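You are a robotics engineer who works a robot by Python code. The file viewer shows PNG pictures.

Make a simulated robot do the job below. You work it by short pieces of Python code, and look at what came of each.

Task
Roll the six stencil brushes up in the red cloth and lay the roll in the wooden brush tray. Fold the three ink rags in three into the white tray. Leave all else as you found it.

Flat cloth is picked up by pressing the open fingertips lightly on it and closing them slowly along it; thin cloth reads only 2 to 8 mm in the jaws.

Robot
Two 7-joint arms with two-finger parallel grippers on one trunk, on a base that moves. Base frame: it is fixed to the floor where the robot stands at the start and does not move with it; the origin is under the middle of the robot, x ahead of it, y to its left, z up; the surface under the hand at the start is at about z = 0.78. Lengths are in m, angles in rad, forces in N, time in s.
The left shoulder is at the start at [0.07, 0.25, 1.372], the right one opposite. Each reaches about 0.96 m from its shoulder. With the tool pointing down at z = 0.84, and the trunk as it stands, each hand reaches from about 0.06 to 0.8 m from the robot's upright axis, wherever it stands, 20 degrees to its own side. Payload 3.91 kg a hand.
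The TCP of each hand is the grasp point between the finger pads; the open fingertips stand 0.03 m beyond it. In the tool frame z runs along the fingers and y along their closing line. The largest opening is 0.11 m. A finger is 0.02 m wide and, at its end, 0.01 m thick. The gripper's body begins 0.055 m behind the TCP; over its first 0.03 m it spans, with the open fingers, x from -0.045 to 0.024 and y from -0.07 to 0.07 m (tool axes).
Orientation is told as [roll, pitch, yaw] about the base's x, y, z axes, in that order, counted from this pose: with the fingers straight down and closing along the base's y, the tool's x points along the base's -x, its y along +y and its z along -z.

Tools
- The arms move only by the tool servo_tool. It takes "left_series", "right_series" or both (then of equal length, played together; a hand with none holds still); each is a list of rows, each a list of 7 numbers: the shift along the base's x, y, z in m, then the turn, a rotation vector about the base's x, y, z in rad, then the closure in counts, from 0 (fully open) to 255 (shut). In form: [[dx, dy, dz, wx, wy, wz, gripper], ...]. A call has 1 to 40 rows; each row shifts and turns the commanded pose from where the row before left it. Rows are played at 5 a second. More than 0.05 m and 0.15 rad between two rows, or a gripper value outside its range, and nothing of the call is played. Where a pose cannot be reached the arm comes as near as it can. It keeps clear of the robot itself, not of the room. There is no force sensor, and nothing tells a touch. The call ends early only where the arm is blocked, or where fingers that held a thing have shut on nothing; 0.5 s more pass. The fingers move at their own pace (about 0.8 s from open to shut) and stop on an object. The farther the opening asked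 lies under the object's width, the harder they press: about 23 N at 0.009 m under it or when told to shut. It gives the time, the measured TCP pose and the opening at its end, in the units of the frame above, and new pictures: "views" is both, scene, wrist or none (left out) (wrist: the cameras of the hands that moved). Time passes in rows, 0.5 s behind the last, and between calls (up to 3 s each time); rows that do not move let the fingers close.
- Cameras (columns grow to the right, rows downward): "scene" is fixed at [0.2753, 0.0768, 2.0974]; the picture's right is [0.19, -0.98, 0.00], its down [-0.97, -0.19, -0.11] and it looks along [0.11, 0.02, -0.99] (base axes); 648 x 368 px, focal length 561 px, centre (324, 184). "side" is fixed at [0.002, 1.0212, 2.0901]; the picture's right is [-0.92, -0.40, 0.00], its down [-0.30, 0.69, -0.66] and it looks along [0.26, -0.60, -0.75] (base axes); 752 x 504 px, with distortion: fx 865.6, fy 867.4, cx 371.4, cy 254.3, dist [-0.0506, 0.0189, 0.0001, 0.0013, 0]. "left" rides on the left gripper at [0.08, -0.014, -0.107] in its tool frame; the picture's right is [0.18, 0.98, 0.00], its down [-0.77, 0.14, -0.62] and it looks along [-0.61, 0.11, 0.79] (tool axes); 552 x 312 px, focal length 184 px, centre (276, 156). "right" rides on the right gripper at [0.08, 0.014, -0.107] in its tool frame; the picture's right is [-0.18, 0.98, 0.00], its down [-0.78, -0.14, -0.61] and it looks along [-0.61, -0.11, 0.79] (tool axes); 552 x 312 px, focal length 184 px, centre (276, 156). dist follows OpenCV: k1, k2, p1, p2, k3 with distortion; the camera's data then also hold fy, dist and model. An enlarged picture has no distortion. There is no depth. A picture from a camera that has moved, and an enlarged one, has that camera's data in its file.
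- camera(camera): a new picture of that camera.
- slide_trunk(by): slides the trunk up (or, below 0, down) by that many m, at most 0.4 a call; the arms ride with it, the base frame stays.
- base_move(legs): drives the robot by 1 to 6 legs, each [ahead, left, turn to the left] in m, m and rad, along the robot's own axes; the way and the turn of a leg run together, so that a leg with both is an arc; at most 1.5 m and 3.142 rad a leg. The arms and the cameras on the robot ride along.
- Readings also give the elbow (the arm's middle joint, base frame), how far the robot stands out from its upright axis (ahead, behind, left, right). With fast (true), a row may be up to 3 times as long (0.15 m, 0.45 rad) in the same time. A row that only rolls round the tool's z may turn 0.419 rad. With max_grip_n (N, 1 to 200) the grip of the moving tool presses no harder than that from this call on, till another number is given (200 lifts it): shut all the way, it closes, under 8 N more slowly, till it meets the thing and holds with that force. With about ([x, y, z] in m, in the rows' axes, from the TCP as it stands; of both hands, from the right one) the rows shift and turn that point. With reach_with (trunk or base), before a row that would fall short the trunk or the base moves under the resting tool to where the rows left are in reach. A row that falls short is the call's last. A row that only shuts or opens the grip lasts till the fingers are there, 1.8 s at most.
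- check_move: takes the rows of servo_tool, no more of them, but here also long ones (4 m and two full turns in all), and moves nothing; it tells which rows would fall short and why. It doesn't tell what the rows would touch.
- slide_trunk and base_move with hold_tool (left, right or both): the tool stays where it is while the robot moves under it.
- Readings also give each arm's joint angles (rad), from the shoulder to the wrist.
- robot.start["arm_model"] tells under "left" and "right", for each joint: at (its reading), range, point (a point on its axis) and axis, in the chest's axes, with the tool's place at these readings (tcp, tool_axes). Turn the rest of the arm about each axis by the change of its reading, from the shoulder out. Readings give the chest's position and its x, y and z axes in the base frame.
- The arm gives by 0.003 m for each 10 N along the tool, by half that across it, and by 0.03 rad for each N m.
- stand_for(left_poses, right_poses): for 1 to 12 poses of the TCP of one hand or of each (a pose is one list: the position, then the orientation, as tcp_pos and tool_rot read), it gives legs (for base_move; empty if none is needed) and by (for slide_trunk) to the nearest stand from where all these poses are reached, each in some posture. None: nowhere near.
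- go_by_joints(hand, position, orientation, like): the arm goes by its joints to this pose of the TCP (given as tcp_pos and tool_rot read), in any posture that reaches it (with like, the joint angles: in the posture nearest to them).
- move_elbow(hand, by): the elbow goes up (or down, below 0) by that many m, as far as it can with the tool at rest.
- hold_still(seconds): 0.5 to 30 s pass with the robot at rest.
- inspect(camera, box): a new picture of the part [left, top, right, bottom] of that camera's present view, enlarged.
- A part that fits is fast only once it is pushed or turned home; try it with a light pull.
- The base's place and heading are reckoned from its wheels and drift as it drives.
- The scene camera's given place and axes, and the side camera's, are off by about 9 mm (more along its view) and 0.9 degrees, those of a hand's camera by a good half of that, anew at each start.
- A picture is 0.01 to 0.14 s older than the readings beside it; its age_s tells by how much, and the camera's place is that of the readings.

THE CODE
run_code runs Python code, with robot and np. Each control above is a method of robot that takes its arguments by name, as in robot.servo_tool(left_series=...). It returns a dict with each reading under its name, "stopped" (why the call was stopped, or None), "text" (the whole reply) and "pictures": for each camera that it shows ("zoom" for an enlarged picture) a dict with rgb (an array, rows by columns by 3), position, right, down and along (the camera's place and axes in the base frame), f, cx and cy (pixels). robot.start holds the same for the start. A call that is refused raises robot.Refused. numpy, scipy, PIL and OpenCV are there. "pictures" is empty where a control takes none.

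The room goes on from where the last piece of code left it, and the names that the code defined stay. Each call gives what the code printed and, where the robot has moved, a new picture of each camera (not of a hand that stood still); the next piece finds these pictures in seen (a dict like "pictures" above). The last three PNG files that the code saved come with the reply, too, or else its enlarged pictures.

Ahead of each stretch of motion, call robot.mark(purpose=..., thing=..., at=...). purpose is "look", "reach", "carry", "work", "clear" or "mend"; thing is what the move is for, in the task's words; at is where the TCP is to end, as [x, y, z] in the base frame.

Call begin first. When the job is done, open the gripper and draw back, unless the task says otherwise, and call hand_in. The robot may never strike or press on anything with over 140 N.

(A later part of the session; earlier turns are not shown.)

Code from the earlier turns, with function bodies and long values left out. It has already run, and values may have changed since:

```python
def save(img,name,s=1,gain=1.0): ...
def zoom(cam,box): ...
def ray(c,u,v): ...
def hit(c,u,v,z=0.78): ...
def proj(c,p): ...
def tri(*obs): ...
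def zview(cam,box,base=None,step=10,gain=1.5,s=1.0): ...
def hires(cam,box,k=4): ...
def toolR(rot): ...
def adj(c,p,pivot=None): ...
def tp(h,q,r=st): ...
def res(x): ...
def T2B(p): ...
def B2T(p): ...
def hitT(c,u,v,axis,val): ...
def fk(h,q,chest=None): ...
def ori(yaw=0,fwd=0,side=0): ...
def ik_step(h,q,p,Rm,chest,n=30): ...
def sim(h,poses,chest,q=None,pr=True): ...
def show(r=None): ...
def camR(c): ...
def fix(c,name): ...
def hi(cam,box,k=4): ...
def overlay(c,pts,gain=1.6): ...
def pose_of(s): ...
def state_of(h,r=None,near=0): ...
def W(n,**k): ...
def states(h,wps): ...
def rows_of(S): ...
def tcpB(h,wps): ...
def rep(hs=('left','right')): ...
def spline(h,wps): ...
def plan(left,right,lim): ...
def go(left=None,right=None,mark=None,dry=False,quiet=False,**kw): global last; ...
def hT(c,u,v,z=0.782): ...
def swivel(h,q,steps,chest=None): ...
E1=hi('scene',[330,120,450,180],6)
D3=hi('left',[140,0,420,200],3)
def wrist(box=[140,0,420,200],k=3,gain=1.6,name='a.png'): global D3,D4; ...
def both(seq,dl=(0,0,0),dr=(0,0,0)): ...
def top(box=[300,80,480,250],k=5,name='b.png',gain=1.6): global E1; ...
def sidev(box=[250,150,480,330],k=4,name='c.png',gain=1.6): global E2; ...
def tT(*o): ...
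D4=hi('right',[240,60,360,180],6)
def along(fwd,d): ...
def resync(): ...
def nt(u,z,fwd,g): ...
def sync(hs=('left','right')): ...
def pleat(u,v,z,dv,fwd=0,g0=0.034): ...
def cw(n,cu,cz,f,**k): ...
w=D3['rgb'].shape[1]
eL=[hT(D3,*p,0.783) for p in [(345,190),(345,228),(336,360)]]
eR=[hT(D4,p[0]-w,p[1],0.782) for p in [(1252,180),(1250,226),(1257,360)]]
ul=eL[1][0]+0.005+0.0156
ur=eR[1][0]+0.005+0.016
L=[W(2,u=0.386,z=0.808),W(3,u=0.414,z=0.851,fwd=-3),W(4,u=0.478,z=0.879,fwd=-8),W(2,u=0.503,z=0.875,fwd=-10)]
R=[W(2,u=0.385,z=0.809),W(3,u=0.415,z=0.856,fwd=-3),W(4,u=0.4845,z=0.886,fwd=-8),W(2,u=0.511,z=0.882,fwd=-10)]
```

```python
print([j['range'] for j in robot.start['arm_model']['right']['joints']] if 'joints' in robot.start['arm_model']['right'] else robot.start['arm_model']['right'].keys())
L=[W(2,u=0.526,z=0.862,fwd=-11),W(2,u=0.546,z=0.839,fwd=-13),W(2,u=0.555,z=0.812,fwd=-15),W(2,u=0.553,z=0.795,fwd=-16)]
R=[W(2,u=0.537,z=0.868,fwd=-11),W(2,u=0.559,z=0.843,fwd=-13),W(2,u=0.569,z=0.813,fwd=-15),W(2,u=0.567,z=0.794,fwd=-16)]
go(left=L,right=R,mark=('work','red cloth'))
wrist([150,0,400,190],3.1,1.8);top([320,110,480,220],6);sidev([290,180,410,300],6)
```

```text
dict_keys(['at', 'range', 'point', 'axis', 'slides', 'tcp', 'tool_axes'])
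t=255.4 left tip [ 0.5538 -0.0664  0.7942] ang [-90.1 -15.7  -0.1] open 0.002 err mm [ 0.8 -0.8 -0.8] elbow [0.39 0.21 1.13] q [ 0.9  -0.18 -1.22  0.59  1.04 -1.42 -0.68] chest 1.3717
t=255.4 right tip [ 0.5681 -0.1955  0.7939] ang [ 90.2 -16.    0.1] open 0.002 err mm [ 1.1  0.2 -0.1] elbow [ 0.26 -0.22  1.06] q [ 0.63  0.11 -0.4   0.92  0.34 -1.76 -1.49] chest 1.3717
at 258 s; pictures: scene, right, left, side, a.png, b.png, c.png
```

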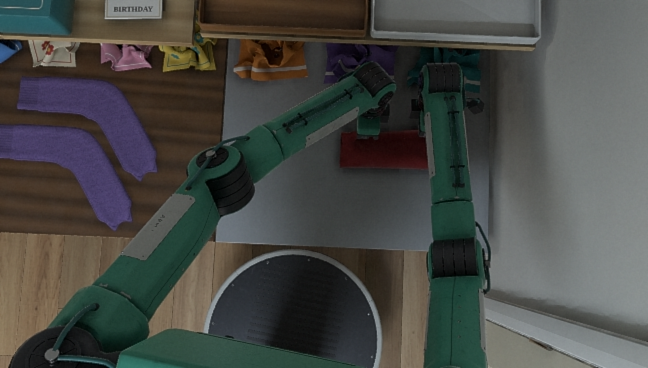

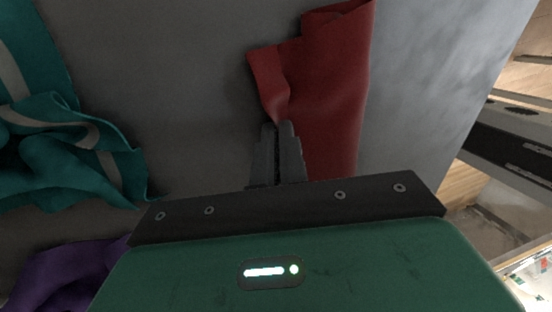

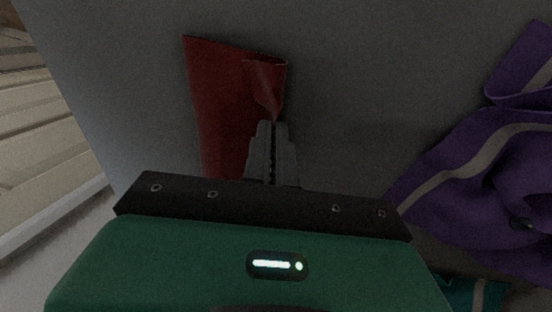

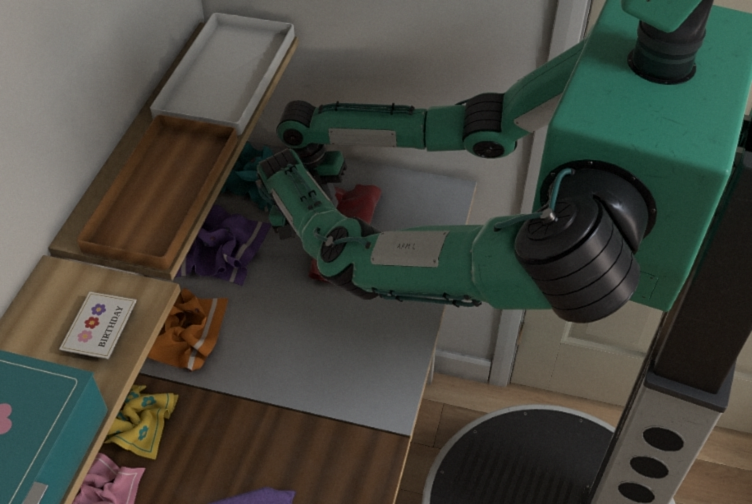

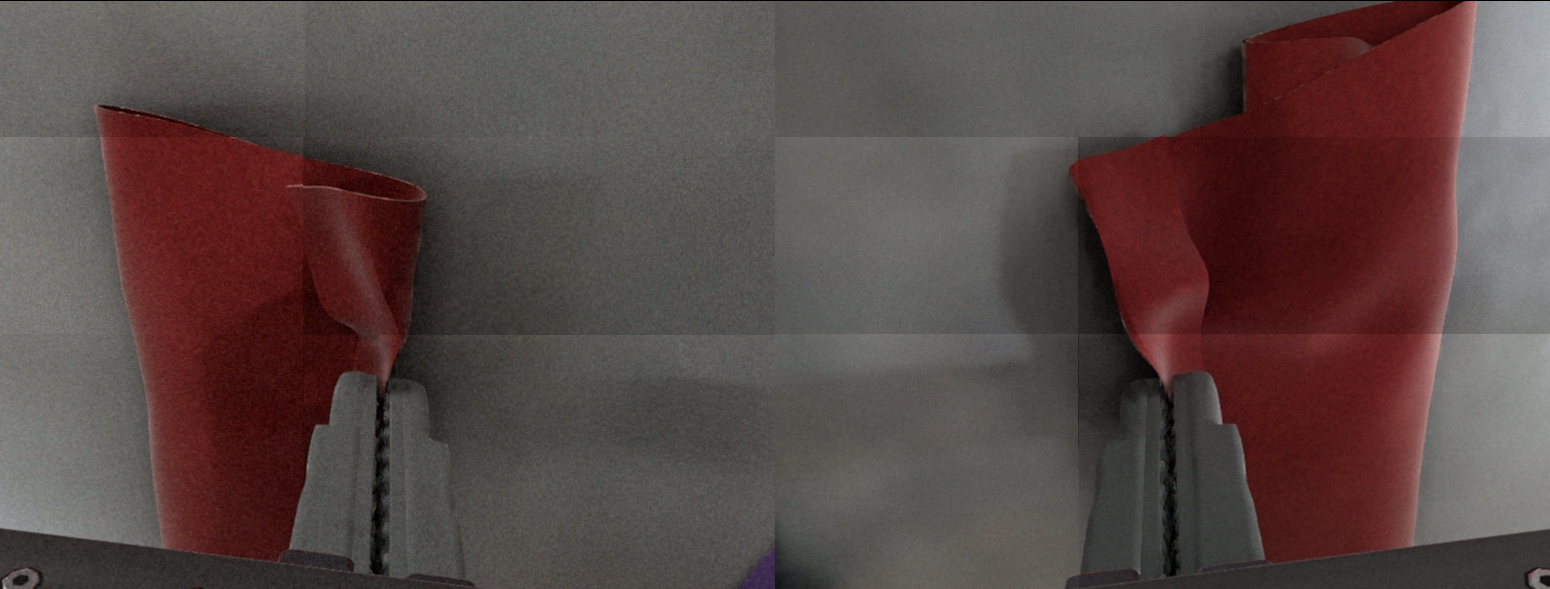

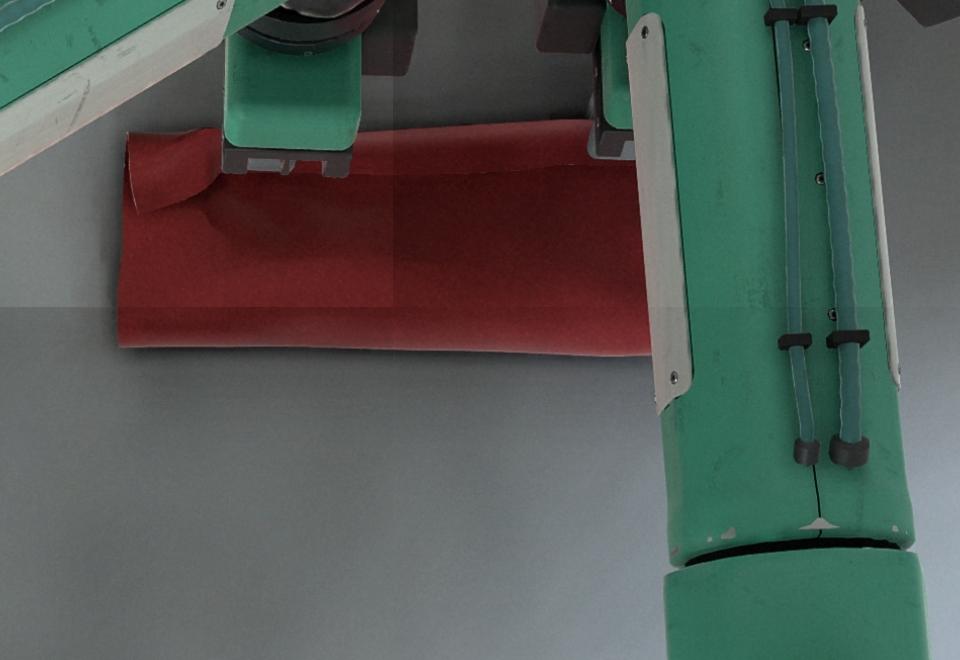

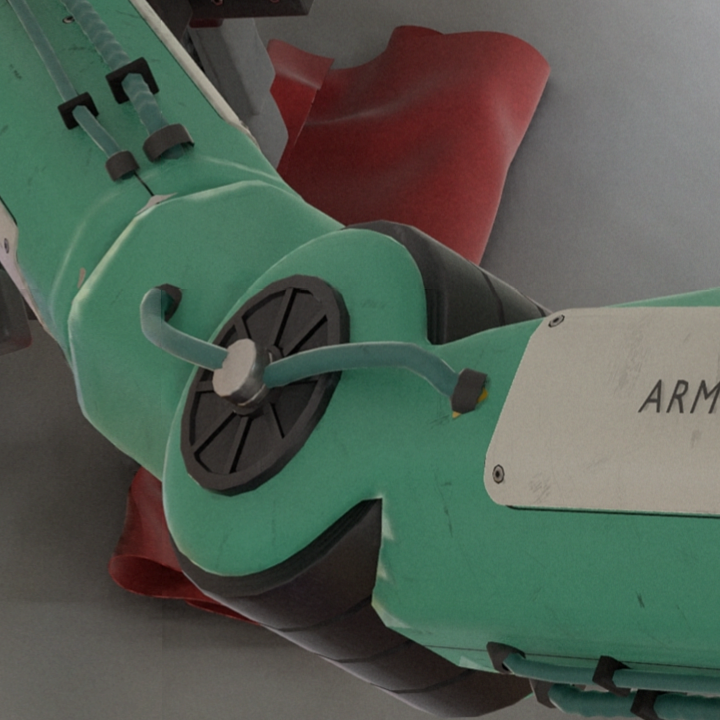

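```python
L=[W(3,g=0.018,du=0.009,dz=-0.001),W(3,du=0.016,dz=0.024,g=0.026,fwd=-12),W(5,u=0.507,v=-0.080,z=0.832,fwd=0,g=0.078)]
R=[W(3,g=0.018,du=0.009,dz=-0.001),W(3,du=0.016,dz=0.024,g=0.026,fwd=-12),W(5,u=0.513,v=-0.198,z=0.832,fwd=0,g=0.078)]
go(left=L,right=R,mark=('reach','roll'))
wrist([130,0,430,190],2.6,1.8);top([320,110,480,220],6);sidev([290,180,410,300],6)
```

```text
t=260.4 left tip [ 0.5081 -0.0798  0.832 ] ang [-89.8  -0.2   0.2] open 0.0783 err mm [1.1 0.2 0. ] elbow [0.4  0.27 1.11] q [ 0.85 -0.03 -1.37  1.14  0.83 -1.45 -0.26] chest 1.3713
t=260.4 right tip [ 0.5135 -0.1974  0.832 ] ang [90.1  0.2  0.1] open 0.0783 err mm [0.5 0.6 0. ] elbow [ 0.14 -0.25  1.01] q [ 0.32  0.23 -0.35  1.52  0.32 -1.74 -1.41] chest 1.3713
at 260 s; pictures: scene, right, left, side, a.png, b.png, c.png
```

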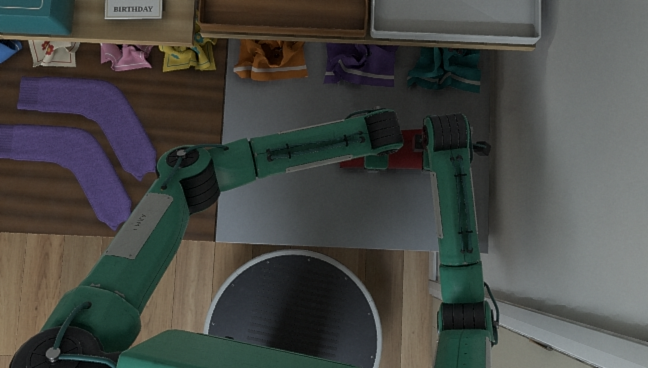

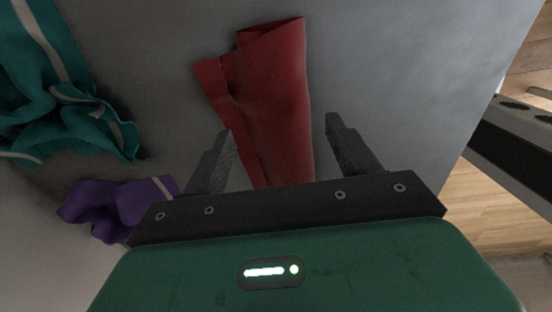

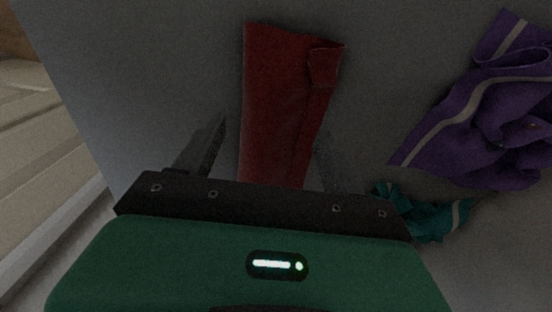

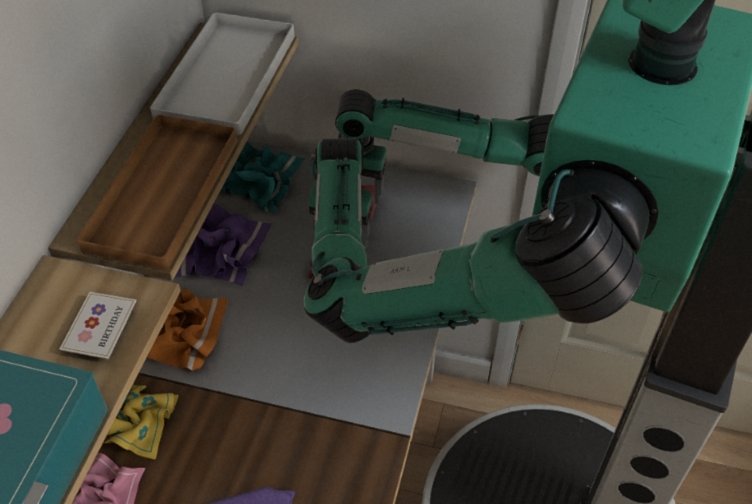

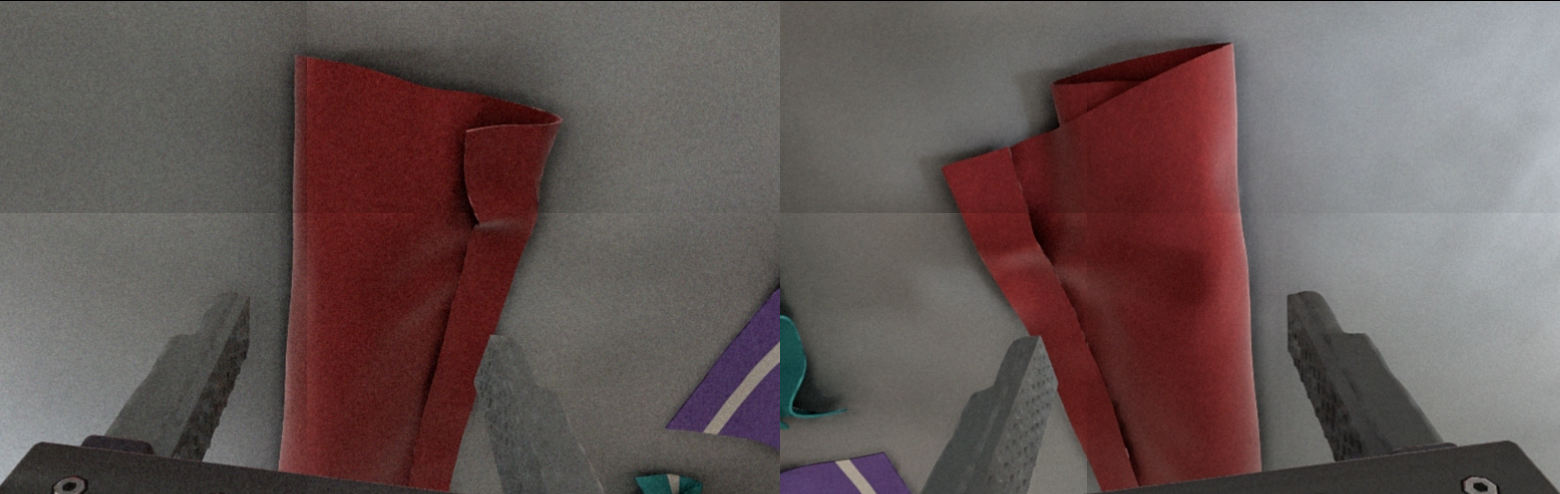

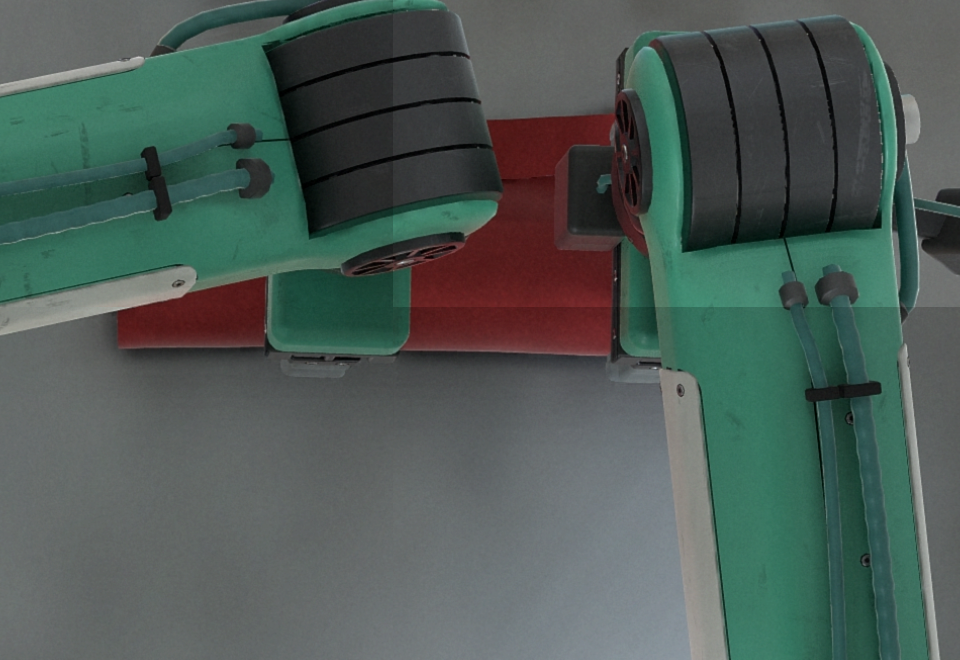

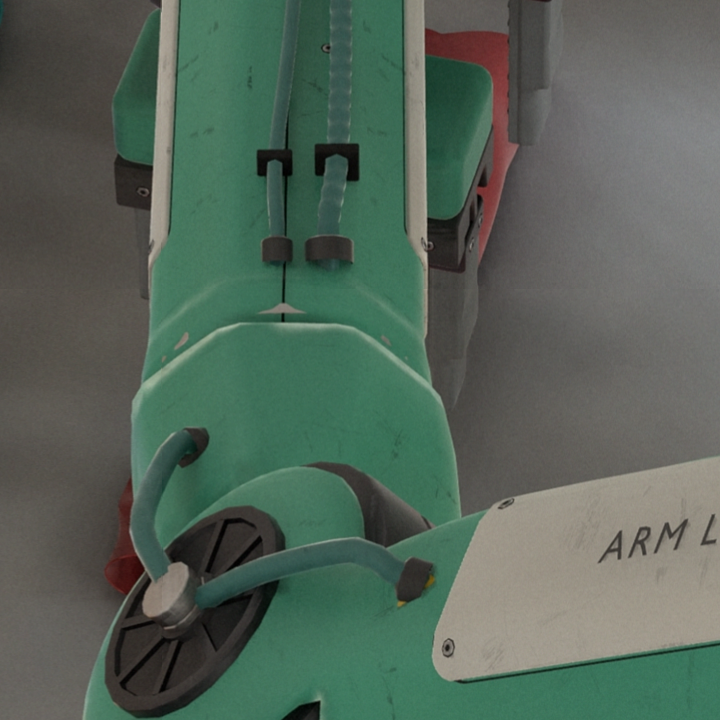

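```python
w=D3['rgb'].shape[1]
for n,p,z in [('front',(296,56),0.79),('front',(290,280),0.79),('front',(281,460),0.79),('hem edge',(466,130),0.795),('hem edge',(458,275),0.788),('hem edge',(440,350),0.788),('hem edge',(413,470),0.788),('fold',(562,120),0.786),('fold',(515,275),0.784),('fold',(497,330),0.784),('fold',(455,480),0.784)]: print('L',n,hT(D3,*p,z))
for n,p,z in [('front',(1233,44),0.79),('front',(1248,270),0.79),('front',(1261,460),0.79),('rear inner',(1053,84),0.788),('hem edge',(1010,150),0.788),('hem edge',(1055,268),0.787),('hem edge',(1085,345),0.787),('hem edge',(1135,475),0.787),('fold',(942,168),0.784),('fold',(995,280),0.784),('fold',(1028,333),0.784),('fold',(1095,480),0.784)]: print('R',n,hT(D4,p[0]-w,p[1],z))
print(hT(E1,500,120,0.784),hT(E1,520,180,0.787),hT(E1,500,351,0.79))
print(robot.start['arm_model']['right']['range'],robot.start['arm_model']['left']['range'])
```

```text
L front [ 0.4735 -0.0099  0.79  ]
L front [ 0.4763 -0.0826  0.79  ]
L front [ 0.478  -0.1841  0.79  ]
L hem edge [ 0.5292 -0.0192  0.795 ]
L hem edge [ 0.5419 -0.0694  0.788 ]
L hem edge [ 0.5437 -0.1046  0.788 ]
L hem edge [ 0.5487 -0.1809  0.788 ]
L fold [ 0.5615 -0.0117  0.786 ]
L fold [ 0.5658 -0.0668  0.784 ]
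L fold [ 0.5669 -0.0925  0.784 ]
L fold [ 0.5749 -0.1885  0.784 ]
R front [ 0.4816 -0.2695  0.79  ]
R front [ 0.4817 -0.1988  0.79  ]
R front [ 0.4817 -0.095   0.79  ]
R rear inner [ 0.5377 -0.2694  0.788 ]
R hem edge [ 0.5577 -0.2541  0.788 ]
R hem edge [ 0.5558 -0.2114  0.787 ]
R hem edge [ 0.5537 -0.1756  0.787 ]
R hem edge [ 0.5491 -0.0921  0.787 ]
R fold [ 0.5848 -0.2524  0.784 ]
R fold [ 0.5824 -0.2097  0.784 ]
R fold [ 0.5775 -0.1841  0.784 ]
R fold [ 0.5727 -0.0889  0.784 ]
[ 0.5725 -0.1533  0.784 ] [ 0.548  -0.1613  0.787 ] [ 0.479  -0.1543  0.79  ]
[[-1.15192, 2.96706], [-0.40143, 2.56563], [-2.56563, 2.56563], [0.03491, 2.51327], [-2.86234, 2.86234], [-2.00713, 2.00713], [-3.00197, 3.00197]] [[-1.15192, 2.96706], [-0.40143, 2.56563], [-2.56563, 2.56563], [0.03491, 2.51327], [-2.86234, 2.86234], [-2.00713, 2.00713], [-3.00197, 3.00197]]
at 260 s; pictures: none, as the robot has not moved
```

```python
sync()
L=[W(2,u=0.5025,v=-0.081,z=0.812,g=0.067),W(4,z=0.7825),W(8,g=0.030,u=0.5045),W(3,g=0.018),W(1,g=0)]
R=[W(2,u=0.5095,v=-0.198,z=0.812,g=0.068),W(4,z=0.7815),W(8,g=0.030,u=0.5105),W(3,g=0.018),W(1,g=0)]
go(left=L,right=R,mark=('reach','roll'),max_grip_n=20)
wrist([150,0,400,190],3.1,1.8);top([320,110,480,220],6)
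```

```text
t=275.5 left tip [ 0.5123 -0.0799  0.7832] ang [-89.3   0.5  -0.1] open 0.0235 err mm [7.8 1.1 0.7] elbow [0.38 0.26 1.1 ] q [ 0.81 -0.06 -1.38  1.02  0.78 -1.35 -0.3 ] chest 1.3713
t=275.5 right tip [ 0.5177 -0.1978  0.7844] ang [90.2  0.7  0. ] open 0.0232 err mm [7.2 0.2 2.9] elbow [ 0.14 -0.25  1.  ] q [ 0.31  0.22 -0.37  1.41  0.31 -1.61 -1.42] chest 1.3713
at 278 s; pictures: scene, right, left, side, a.png, b.png
```

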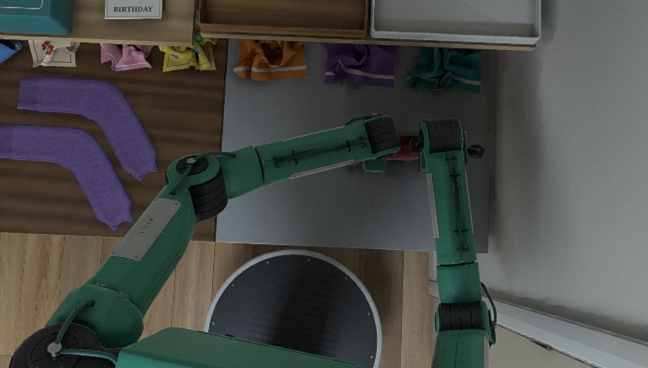

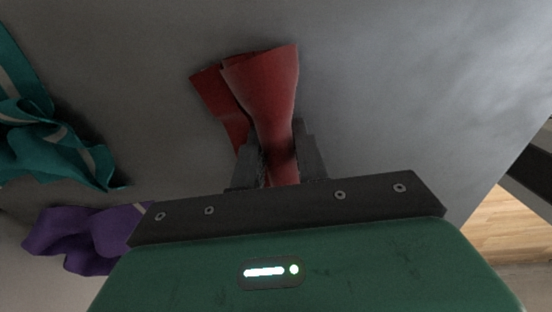

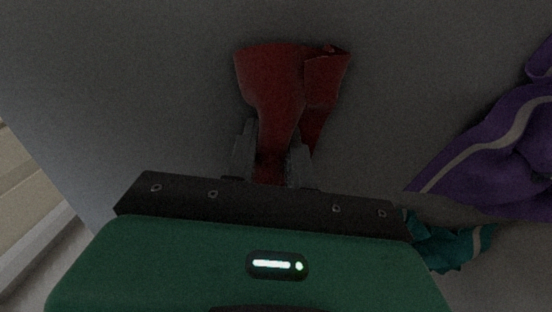

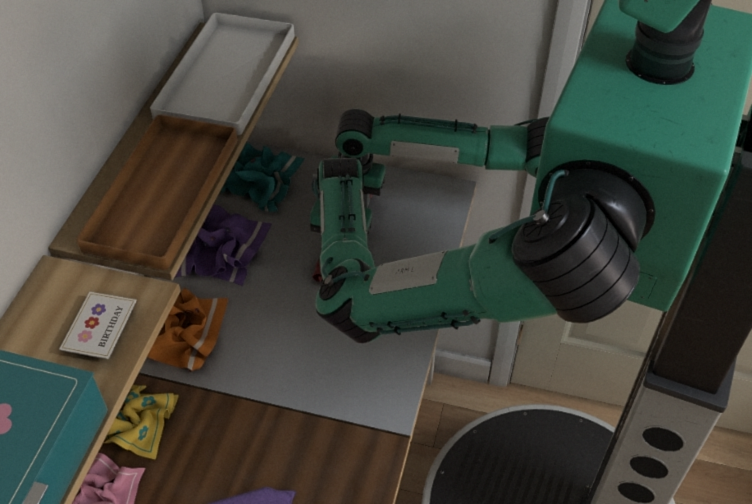

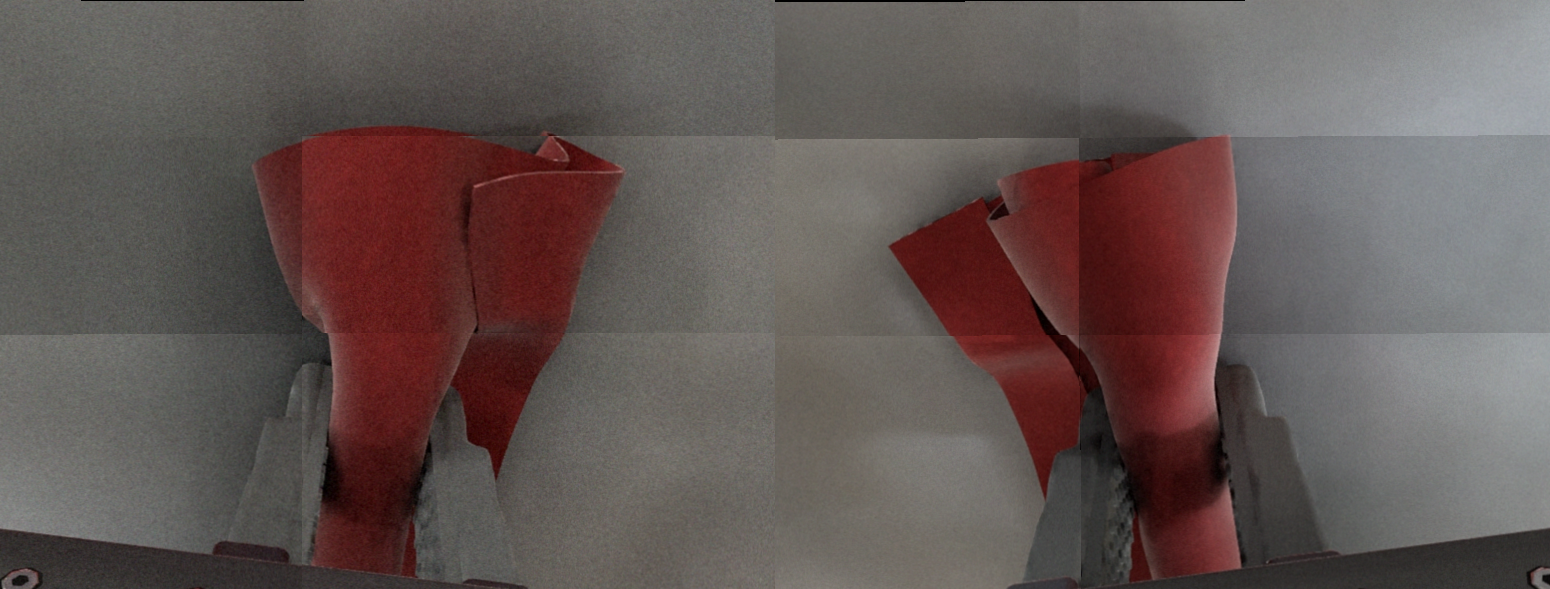

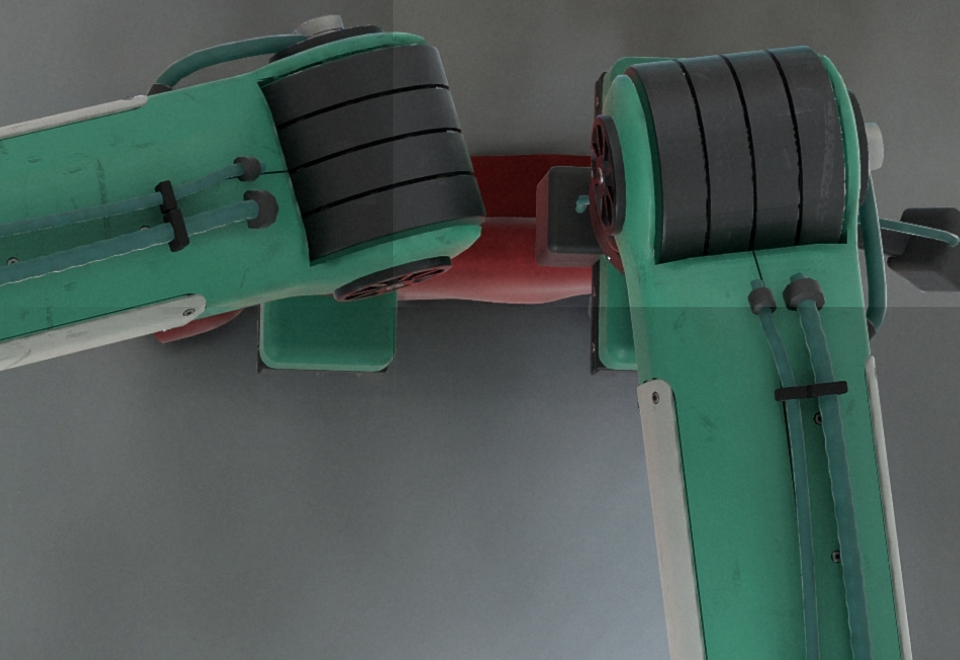

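```python
L=[W(2,du=0.004,dz=0.005),W(4,dz=0.04,dv=0.006,fwd=3),W(4,dz=0.05,dv=0.03,fwd=12)]
R=[W(2,du=0.004,dz=0.006),W(4,dz=0.04,dv=0.006,fwd=3),W(4,dz=0.05,dv=0.03,fwd=12)]
go(left=L,right=R,mark=('carry','roll'))
wrist([150,0,400,190],3.1,1.8);top([300,100,480,220],5);sidev([270,160,410,300],6)
```

```text
t=283.9 left tip [ 0.5089 -0.0444  0.8769] ang [-89.7  11.9   0.2] open 0.0125 err mm [ 0.4  0.6 -0.6] elbow [0.41 0.32 1.12] q [ 0.87  0.11 -1.42  1.46  0.66 -1.52 -0.08] chest 1.3722
t=283.9 right tip [ 0.5141 -0.1625  0.8781] ang [90.1 11.9  0.1] open 0.0135 err mm [-0.4 -0.5  0.6] elbow [ 0.12 -0.24  1.  ] q [ 0.25  0.23 -0.36  1.75  0.26 -1.69 -1.34] chest 1.3722
at 285 s; pictures: scene, right, left, side, a.png, b.png, c.png
```

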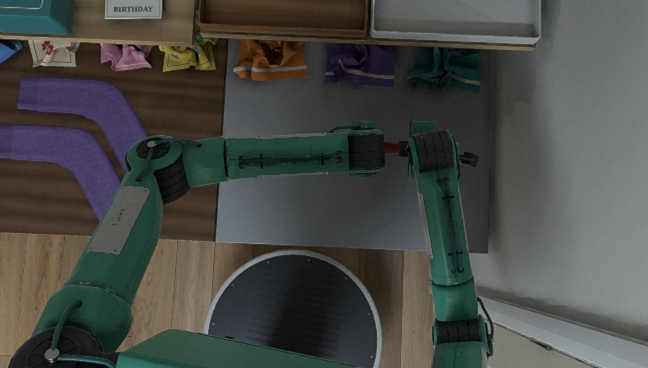

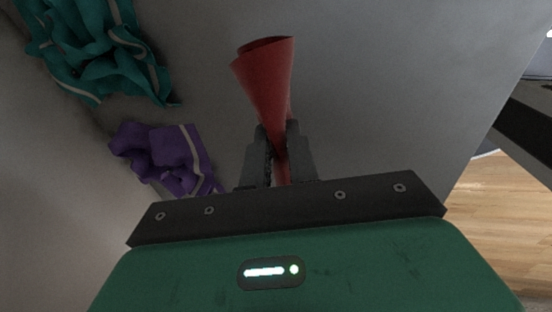

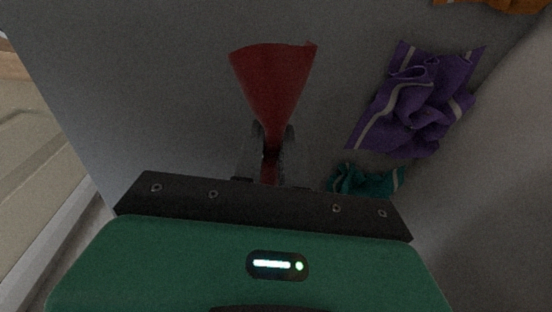

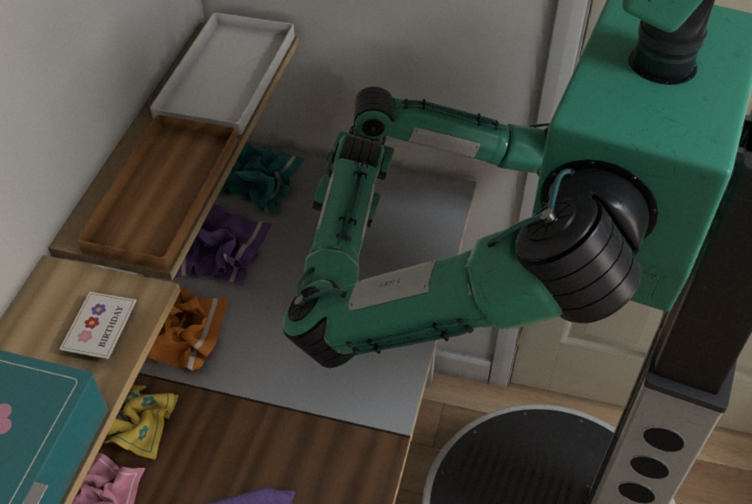

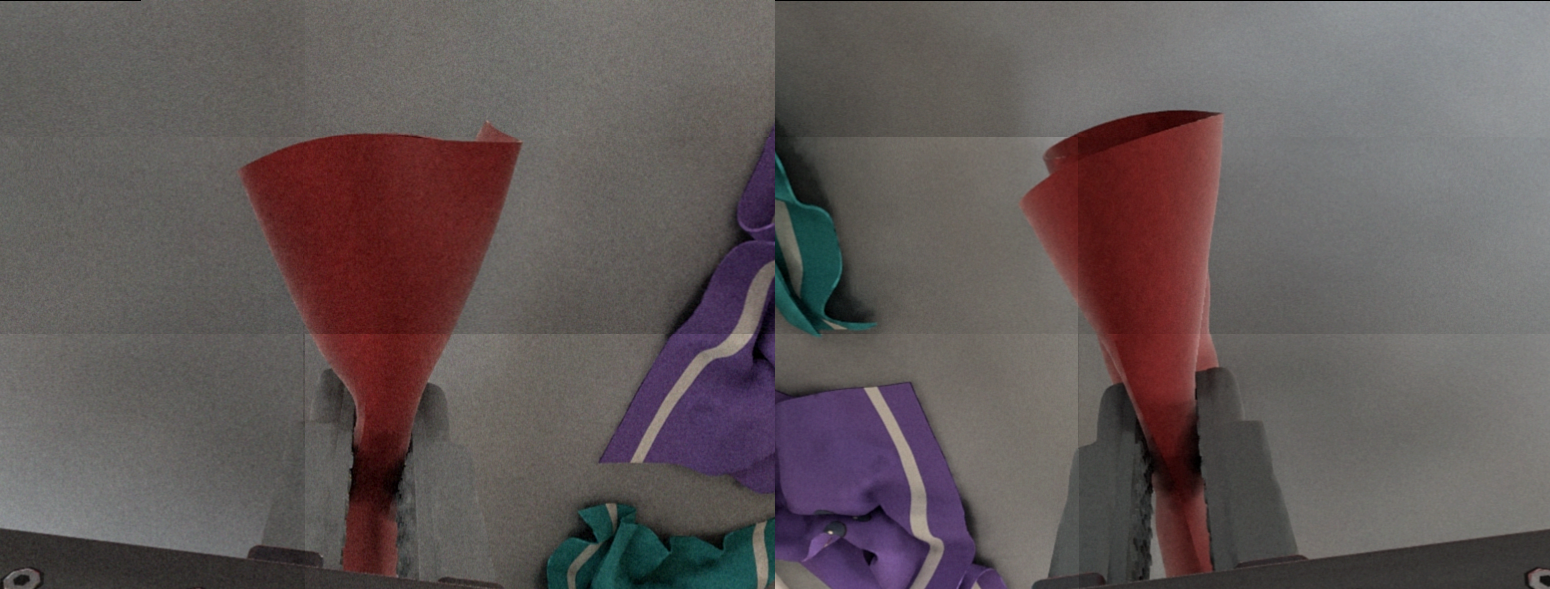

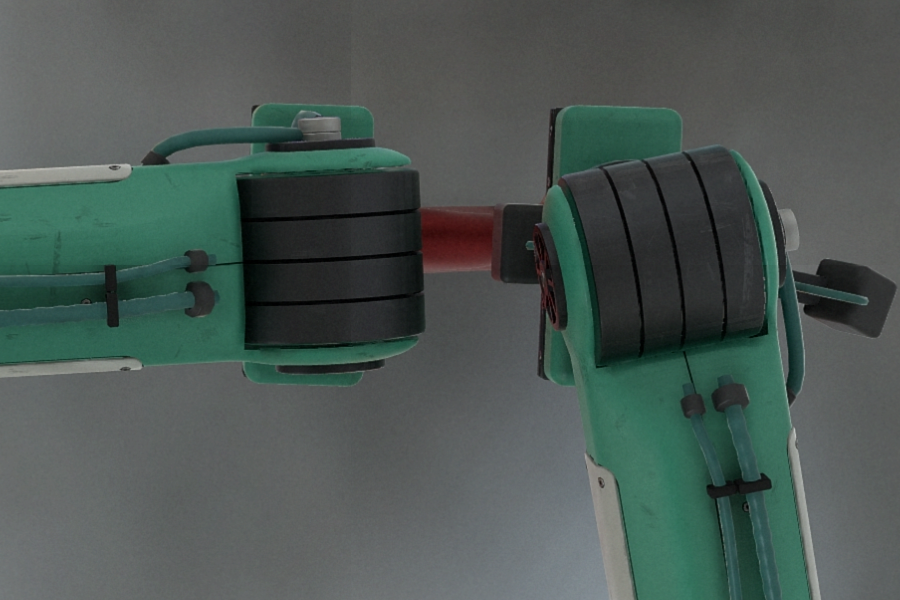

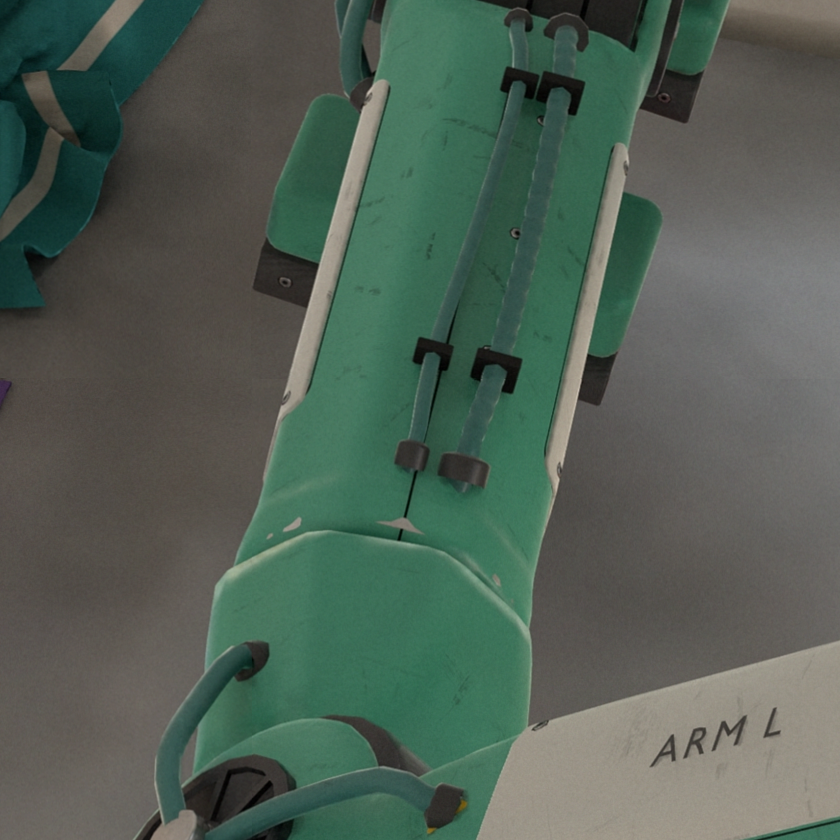

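```python
r=robot.camera(camera='side');print(r['text'][:900])
wrist([200,20,360,190],4.5,2.2)
top([330,120,450,180],7,gain=2.0)
```

```text
taken
at 285 s; pictures: a.png, b.png
```

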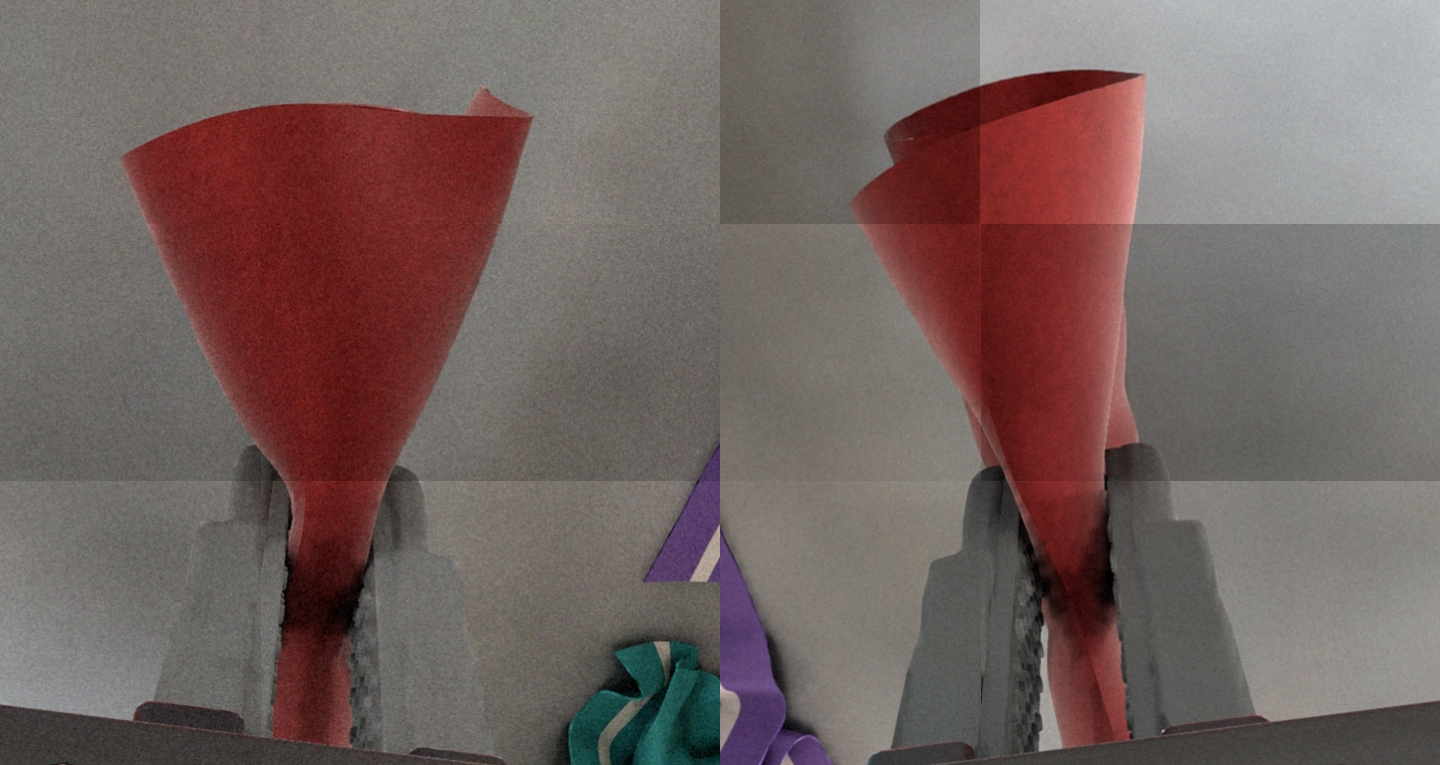

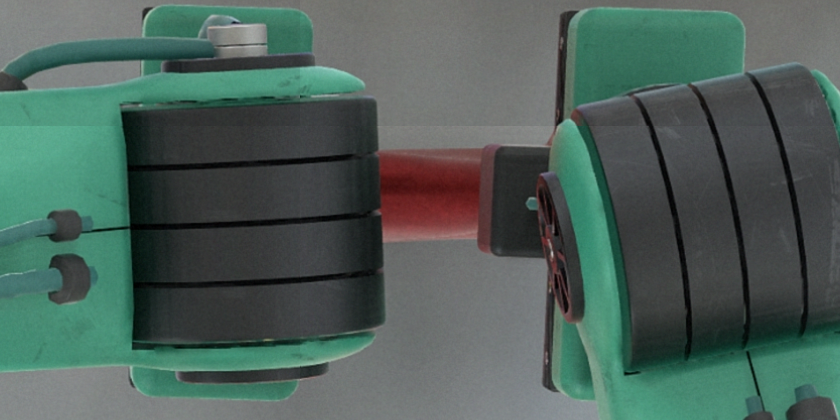

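```python
seq=[W(6,u=0.535,v=0.005,z=0.99,fwd=21),W(7,u=0.590,v=0.095,z=1.15,fwd=31),W(6,u=0.675,v=0.113,z=1.205,fwd=35)]
L,R=both(seq,(-0.003,0.0585,0),(0.003,-0.0585,0))
go(left=L,right=R,dry=True)
```

```text
CHECK: 19 rows every row is in reach {'left': (array([ 1.27,  0.63, -1.15,  1.91,  0.81, -1.7 , -0.33]), np.float64(0.0), np.float64(0.328)), 'right': (array([ 0.84, -0.22, -0.53,  1.59,  0.01, -1.86, -1.14]), np.float64(0.0), np.float64(-0.239))}
at 285 s; pictures: scene, side
```

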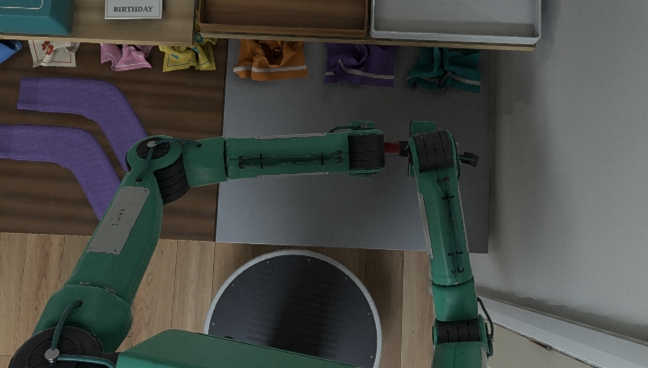

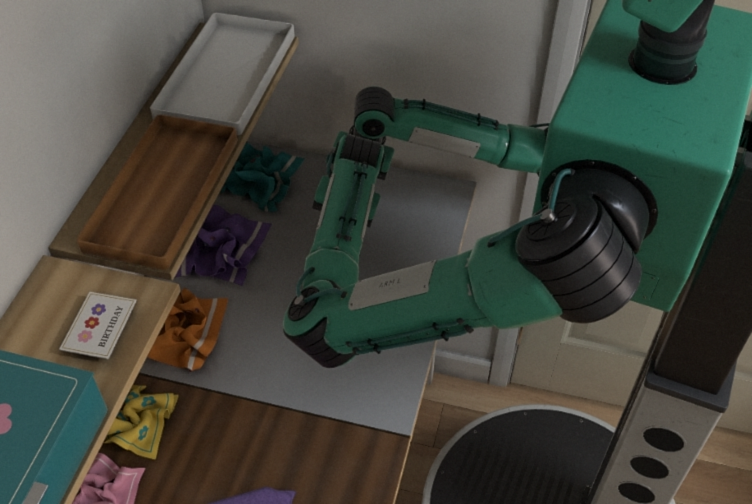

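```python
go(left=L,right=R,mark=('carry','roll'))
wrist([120,0,430,190],2.5,1.8);top([180,0,400,110],4.5);sidev([60,80,300,290],4)
```

```text
t=289.6 left tip [0.6721 0.174  1.2059] ang [-89.5  34.9   0. ] open 0.0125 err mm [0.1 2.5 0.9] elbow [0.46 0.52 1.28] q [ 1.27  0.64 -1.16  1.93  0.81 -1.71 -0.31] chest 1.3717
t=289.6 right tip [0.6783 0.056  1.2056] ang [90.3 34.7 -0. ] open 0.0135 err mm [0.3 1.5 0.6] elbow [ 0.34 -0.11  1.13] q [ 0.87 -0.18 -0.57  1.61  0.07 -1.87 -1.1 ] chest 1.3717
at 290 s; pictures: scene, right, left, side, a.png, b.png, c.png
```

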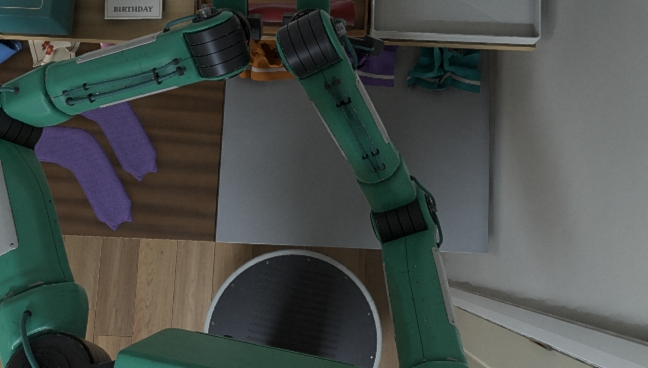

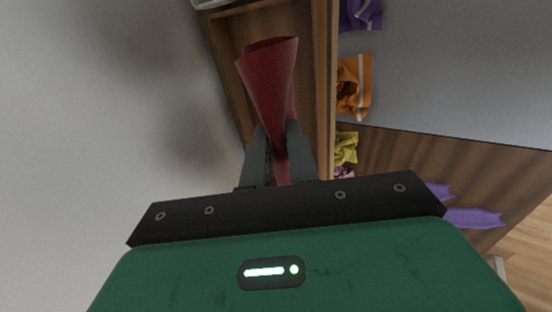

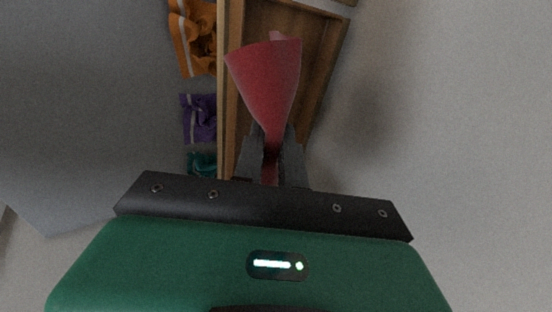

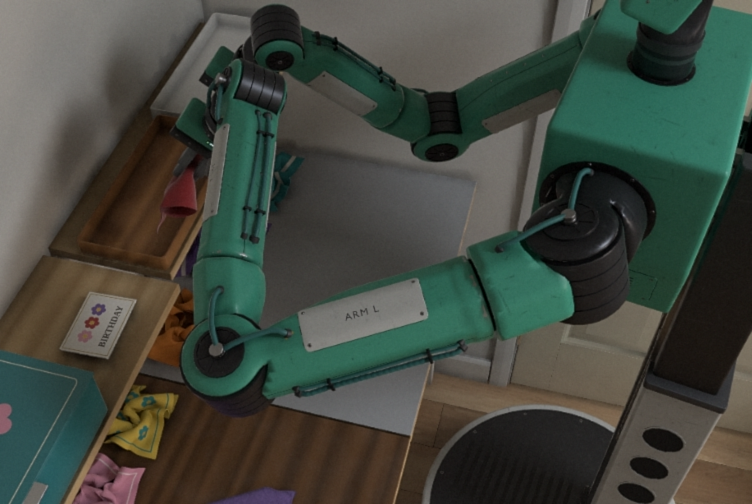

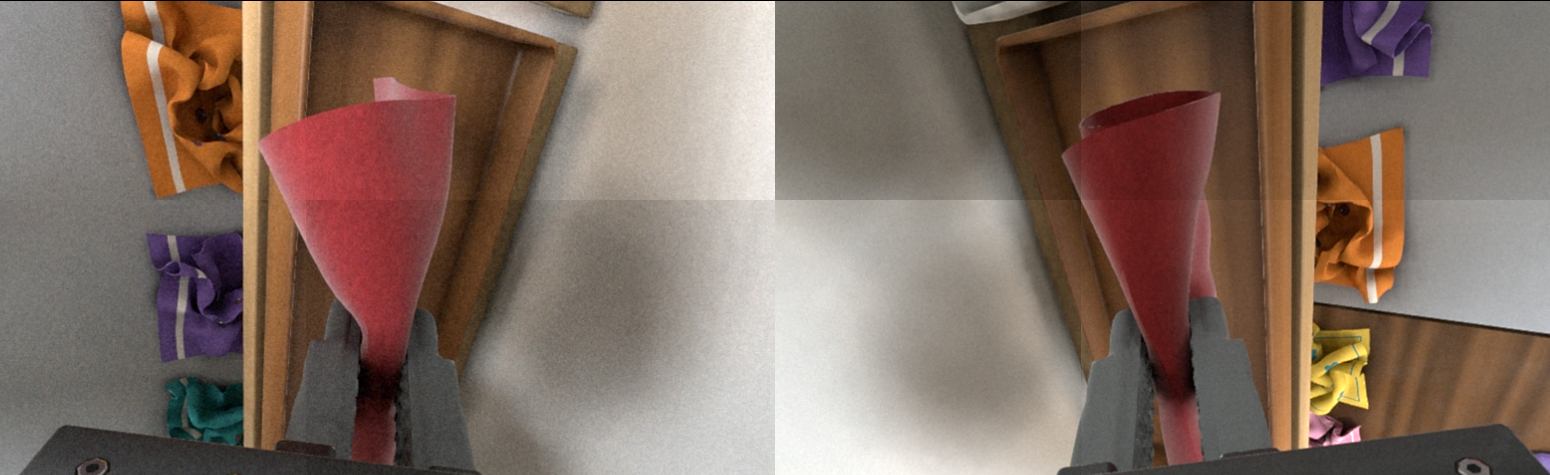

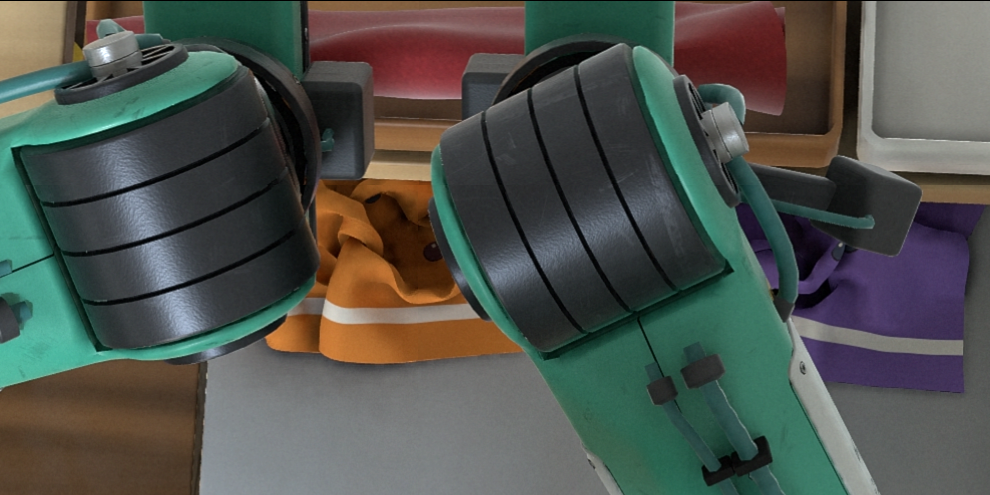

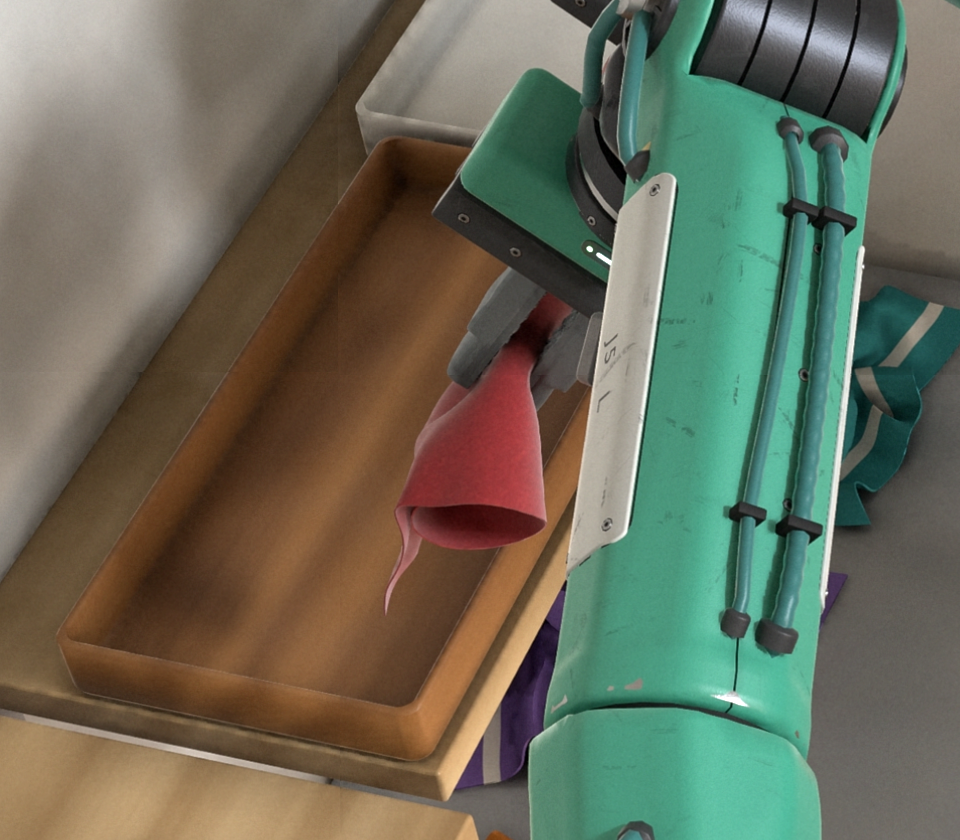

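```python
w=D3['rgb'].shape[1]
print('tail corner',tT((E2,387,613),(D3,374,79)))
print('tail top',tT((E2,396,508),(D3,456,96)))
print('near side L',tT((E2,547,522),(D3,260,146)))
print('right end',tT((E1,783,114),(D4,1220-w,93)),tT((E1,783,8),(D4,1062-w,155)))
print('tray FL rim',tT((E2,60,637),(D3,558,45)),'FR rim',tT((E2,383,140),(D4,998-w,40)))
print('rim NL',hT(E2,420,707,1.116),'NR',hT(E1,840,135,1.116))
print('L cam rim left wall',hT(D3,558,45,1.116),hT(D3,440,8,1.116),'near rim',hT(D3,310,30,1.116),'far',hT(D3,520,180,1.116))
print('R cam rim',hT(D4,998-w,40,1.116),hT(D4,1130-w,5,1.116),'near rim',hT(D4,1262-w,200,1.116),'far',hT(D4,1040-w,200,1.116))
```

```text
tail corner (array([0.7029, 0.2379, 1.135 ]), [0.0013, 0.0013])
tail top (array([0.6829, 0.2442, 1.2034]), [0.0019, 0.0019])
near side L (array([0.6359, 0.2244, 1.1867]), [0.001, 0.001])
right end (array([ 0.6454, -0.0113,  1.2175]), [0.0002, 0.0002]) (array([ 0.676 , -0.0075,  1.2358]), [0.0019, 0.0019])
tray FL rim (array([0.8288, 0.2634, 1.1148]), [0.0011, 0.0011]) FR rim (array([ 0.8264, -0.0333,  1.1185]), [0.0017, 0.0017])
rim NL [0.6808 0.2644 1.116 ] NR [ 0.68   -0.0384  1.116 ]
L cam rim left wall [0.829  0.2629 1.116 ] [0.7457 0.2643 1.116 ] near rim [0.6858 0.2479 1.116 ] far [0.8353 0.1954 1.116 ]
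R cam rim [ 0.832  -0.0341  1.116 ] [ 0.7434 -0.0337  1.116 ] near rim [0.688  0.0433 1.116 ] far [0.84   0.0462 1.116 ]
at 290 s; pictures: none, as the robot has not moved
```

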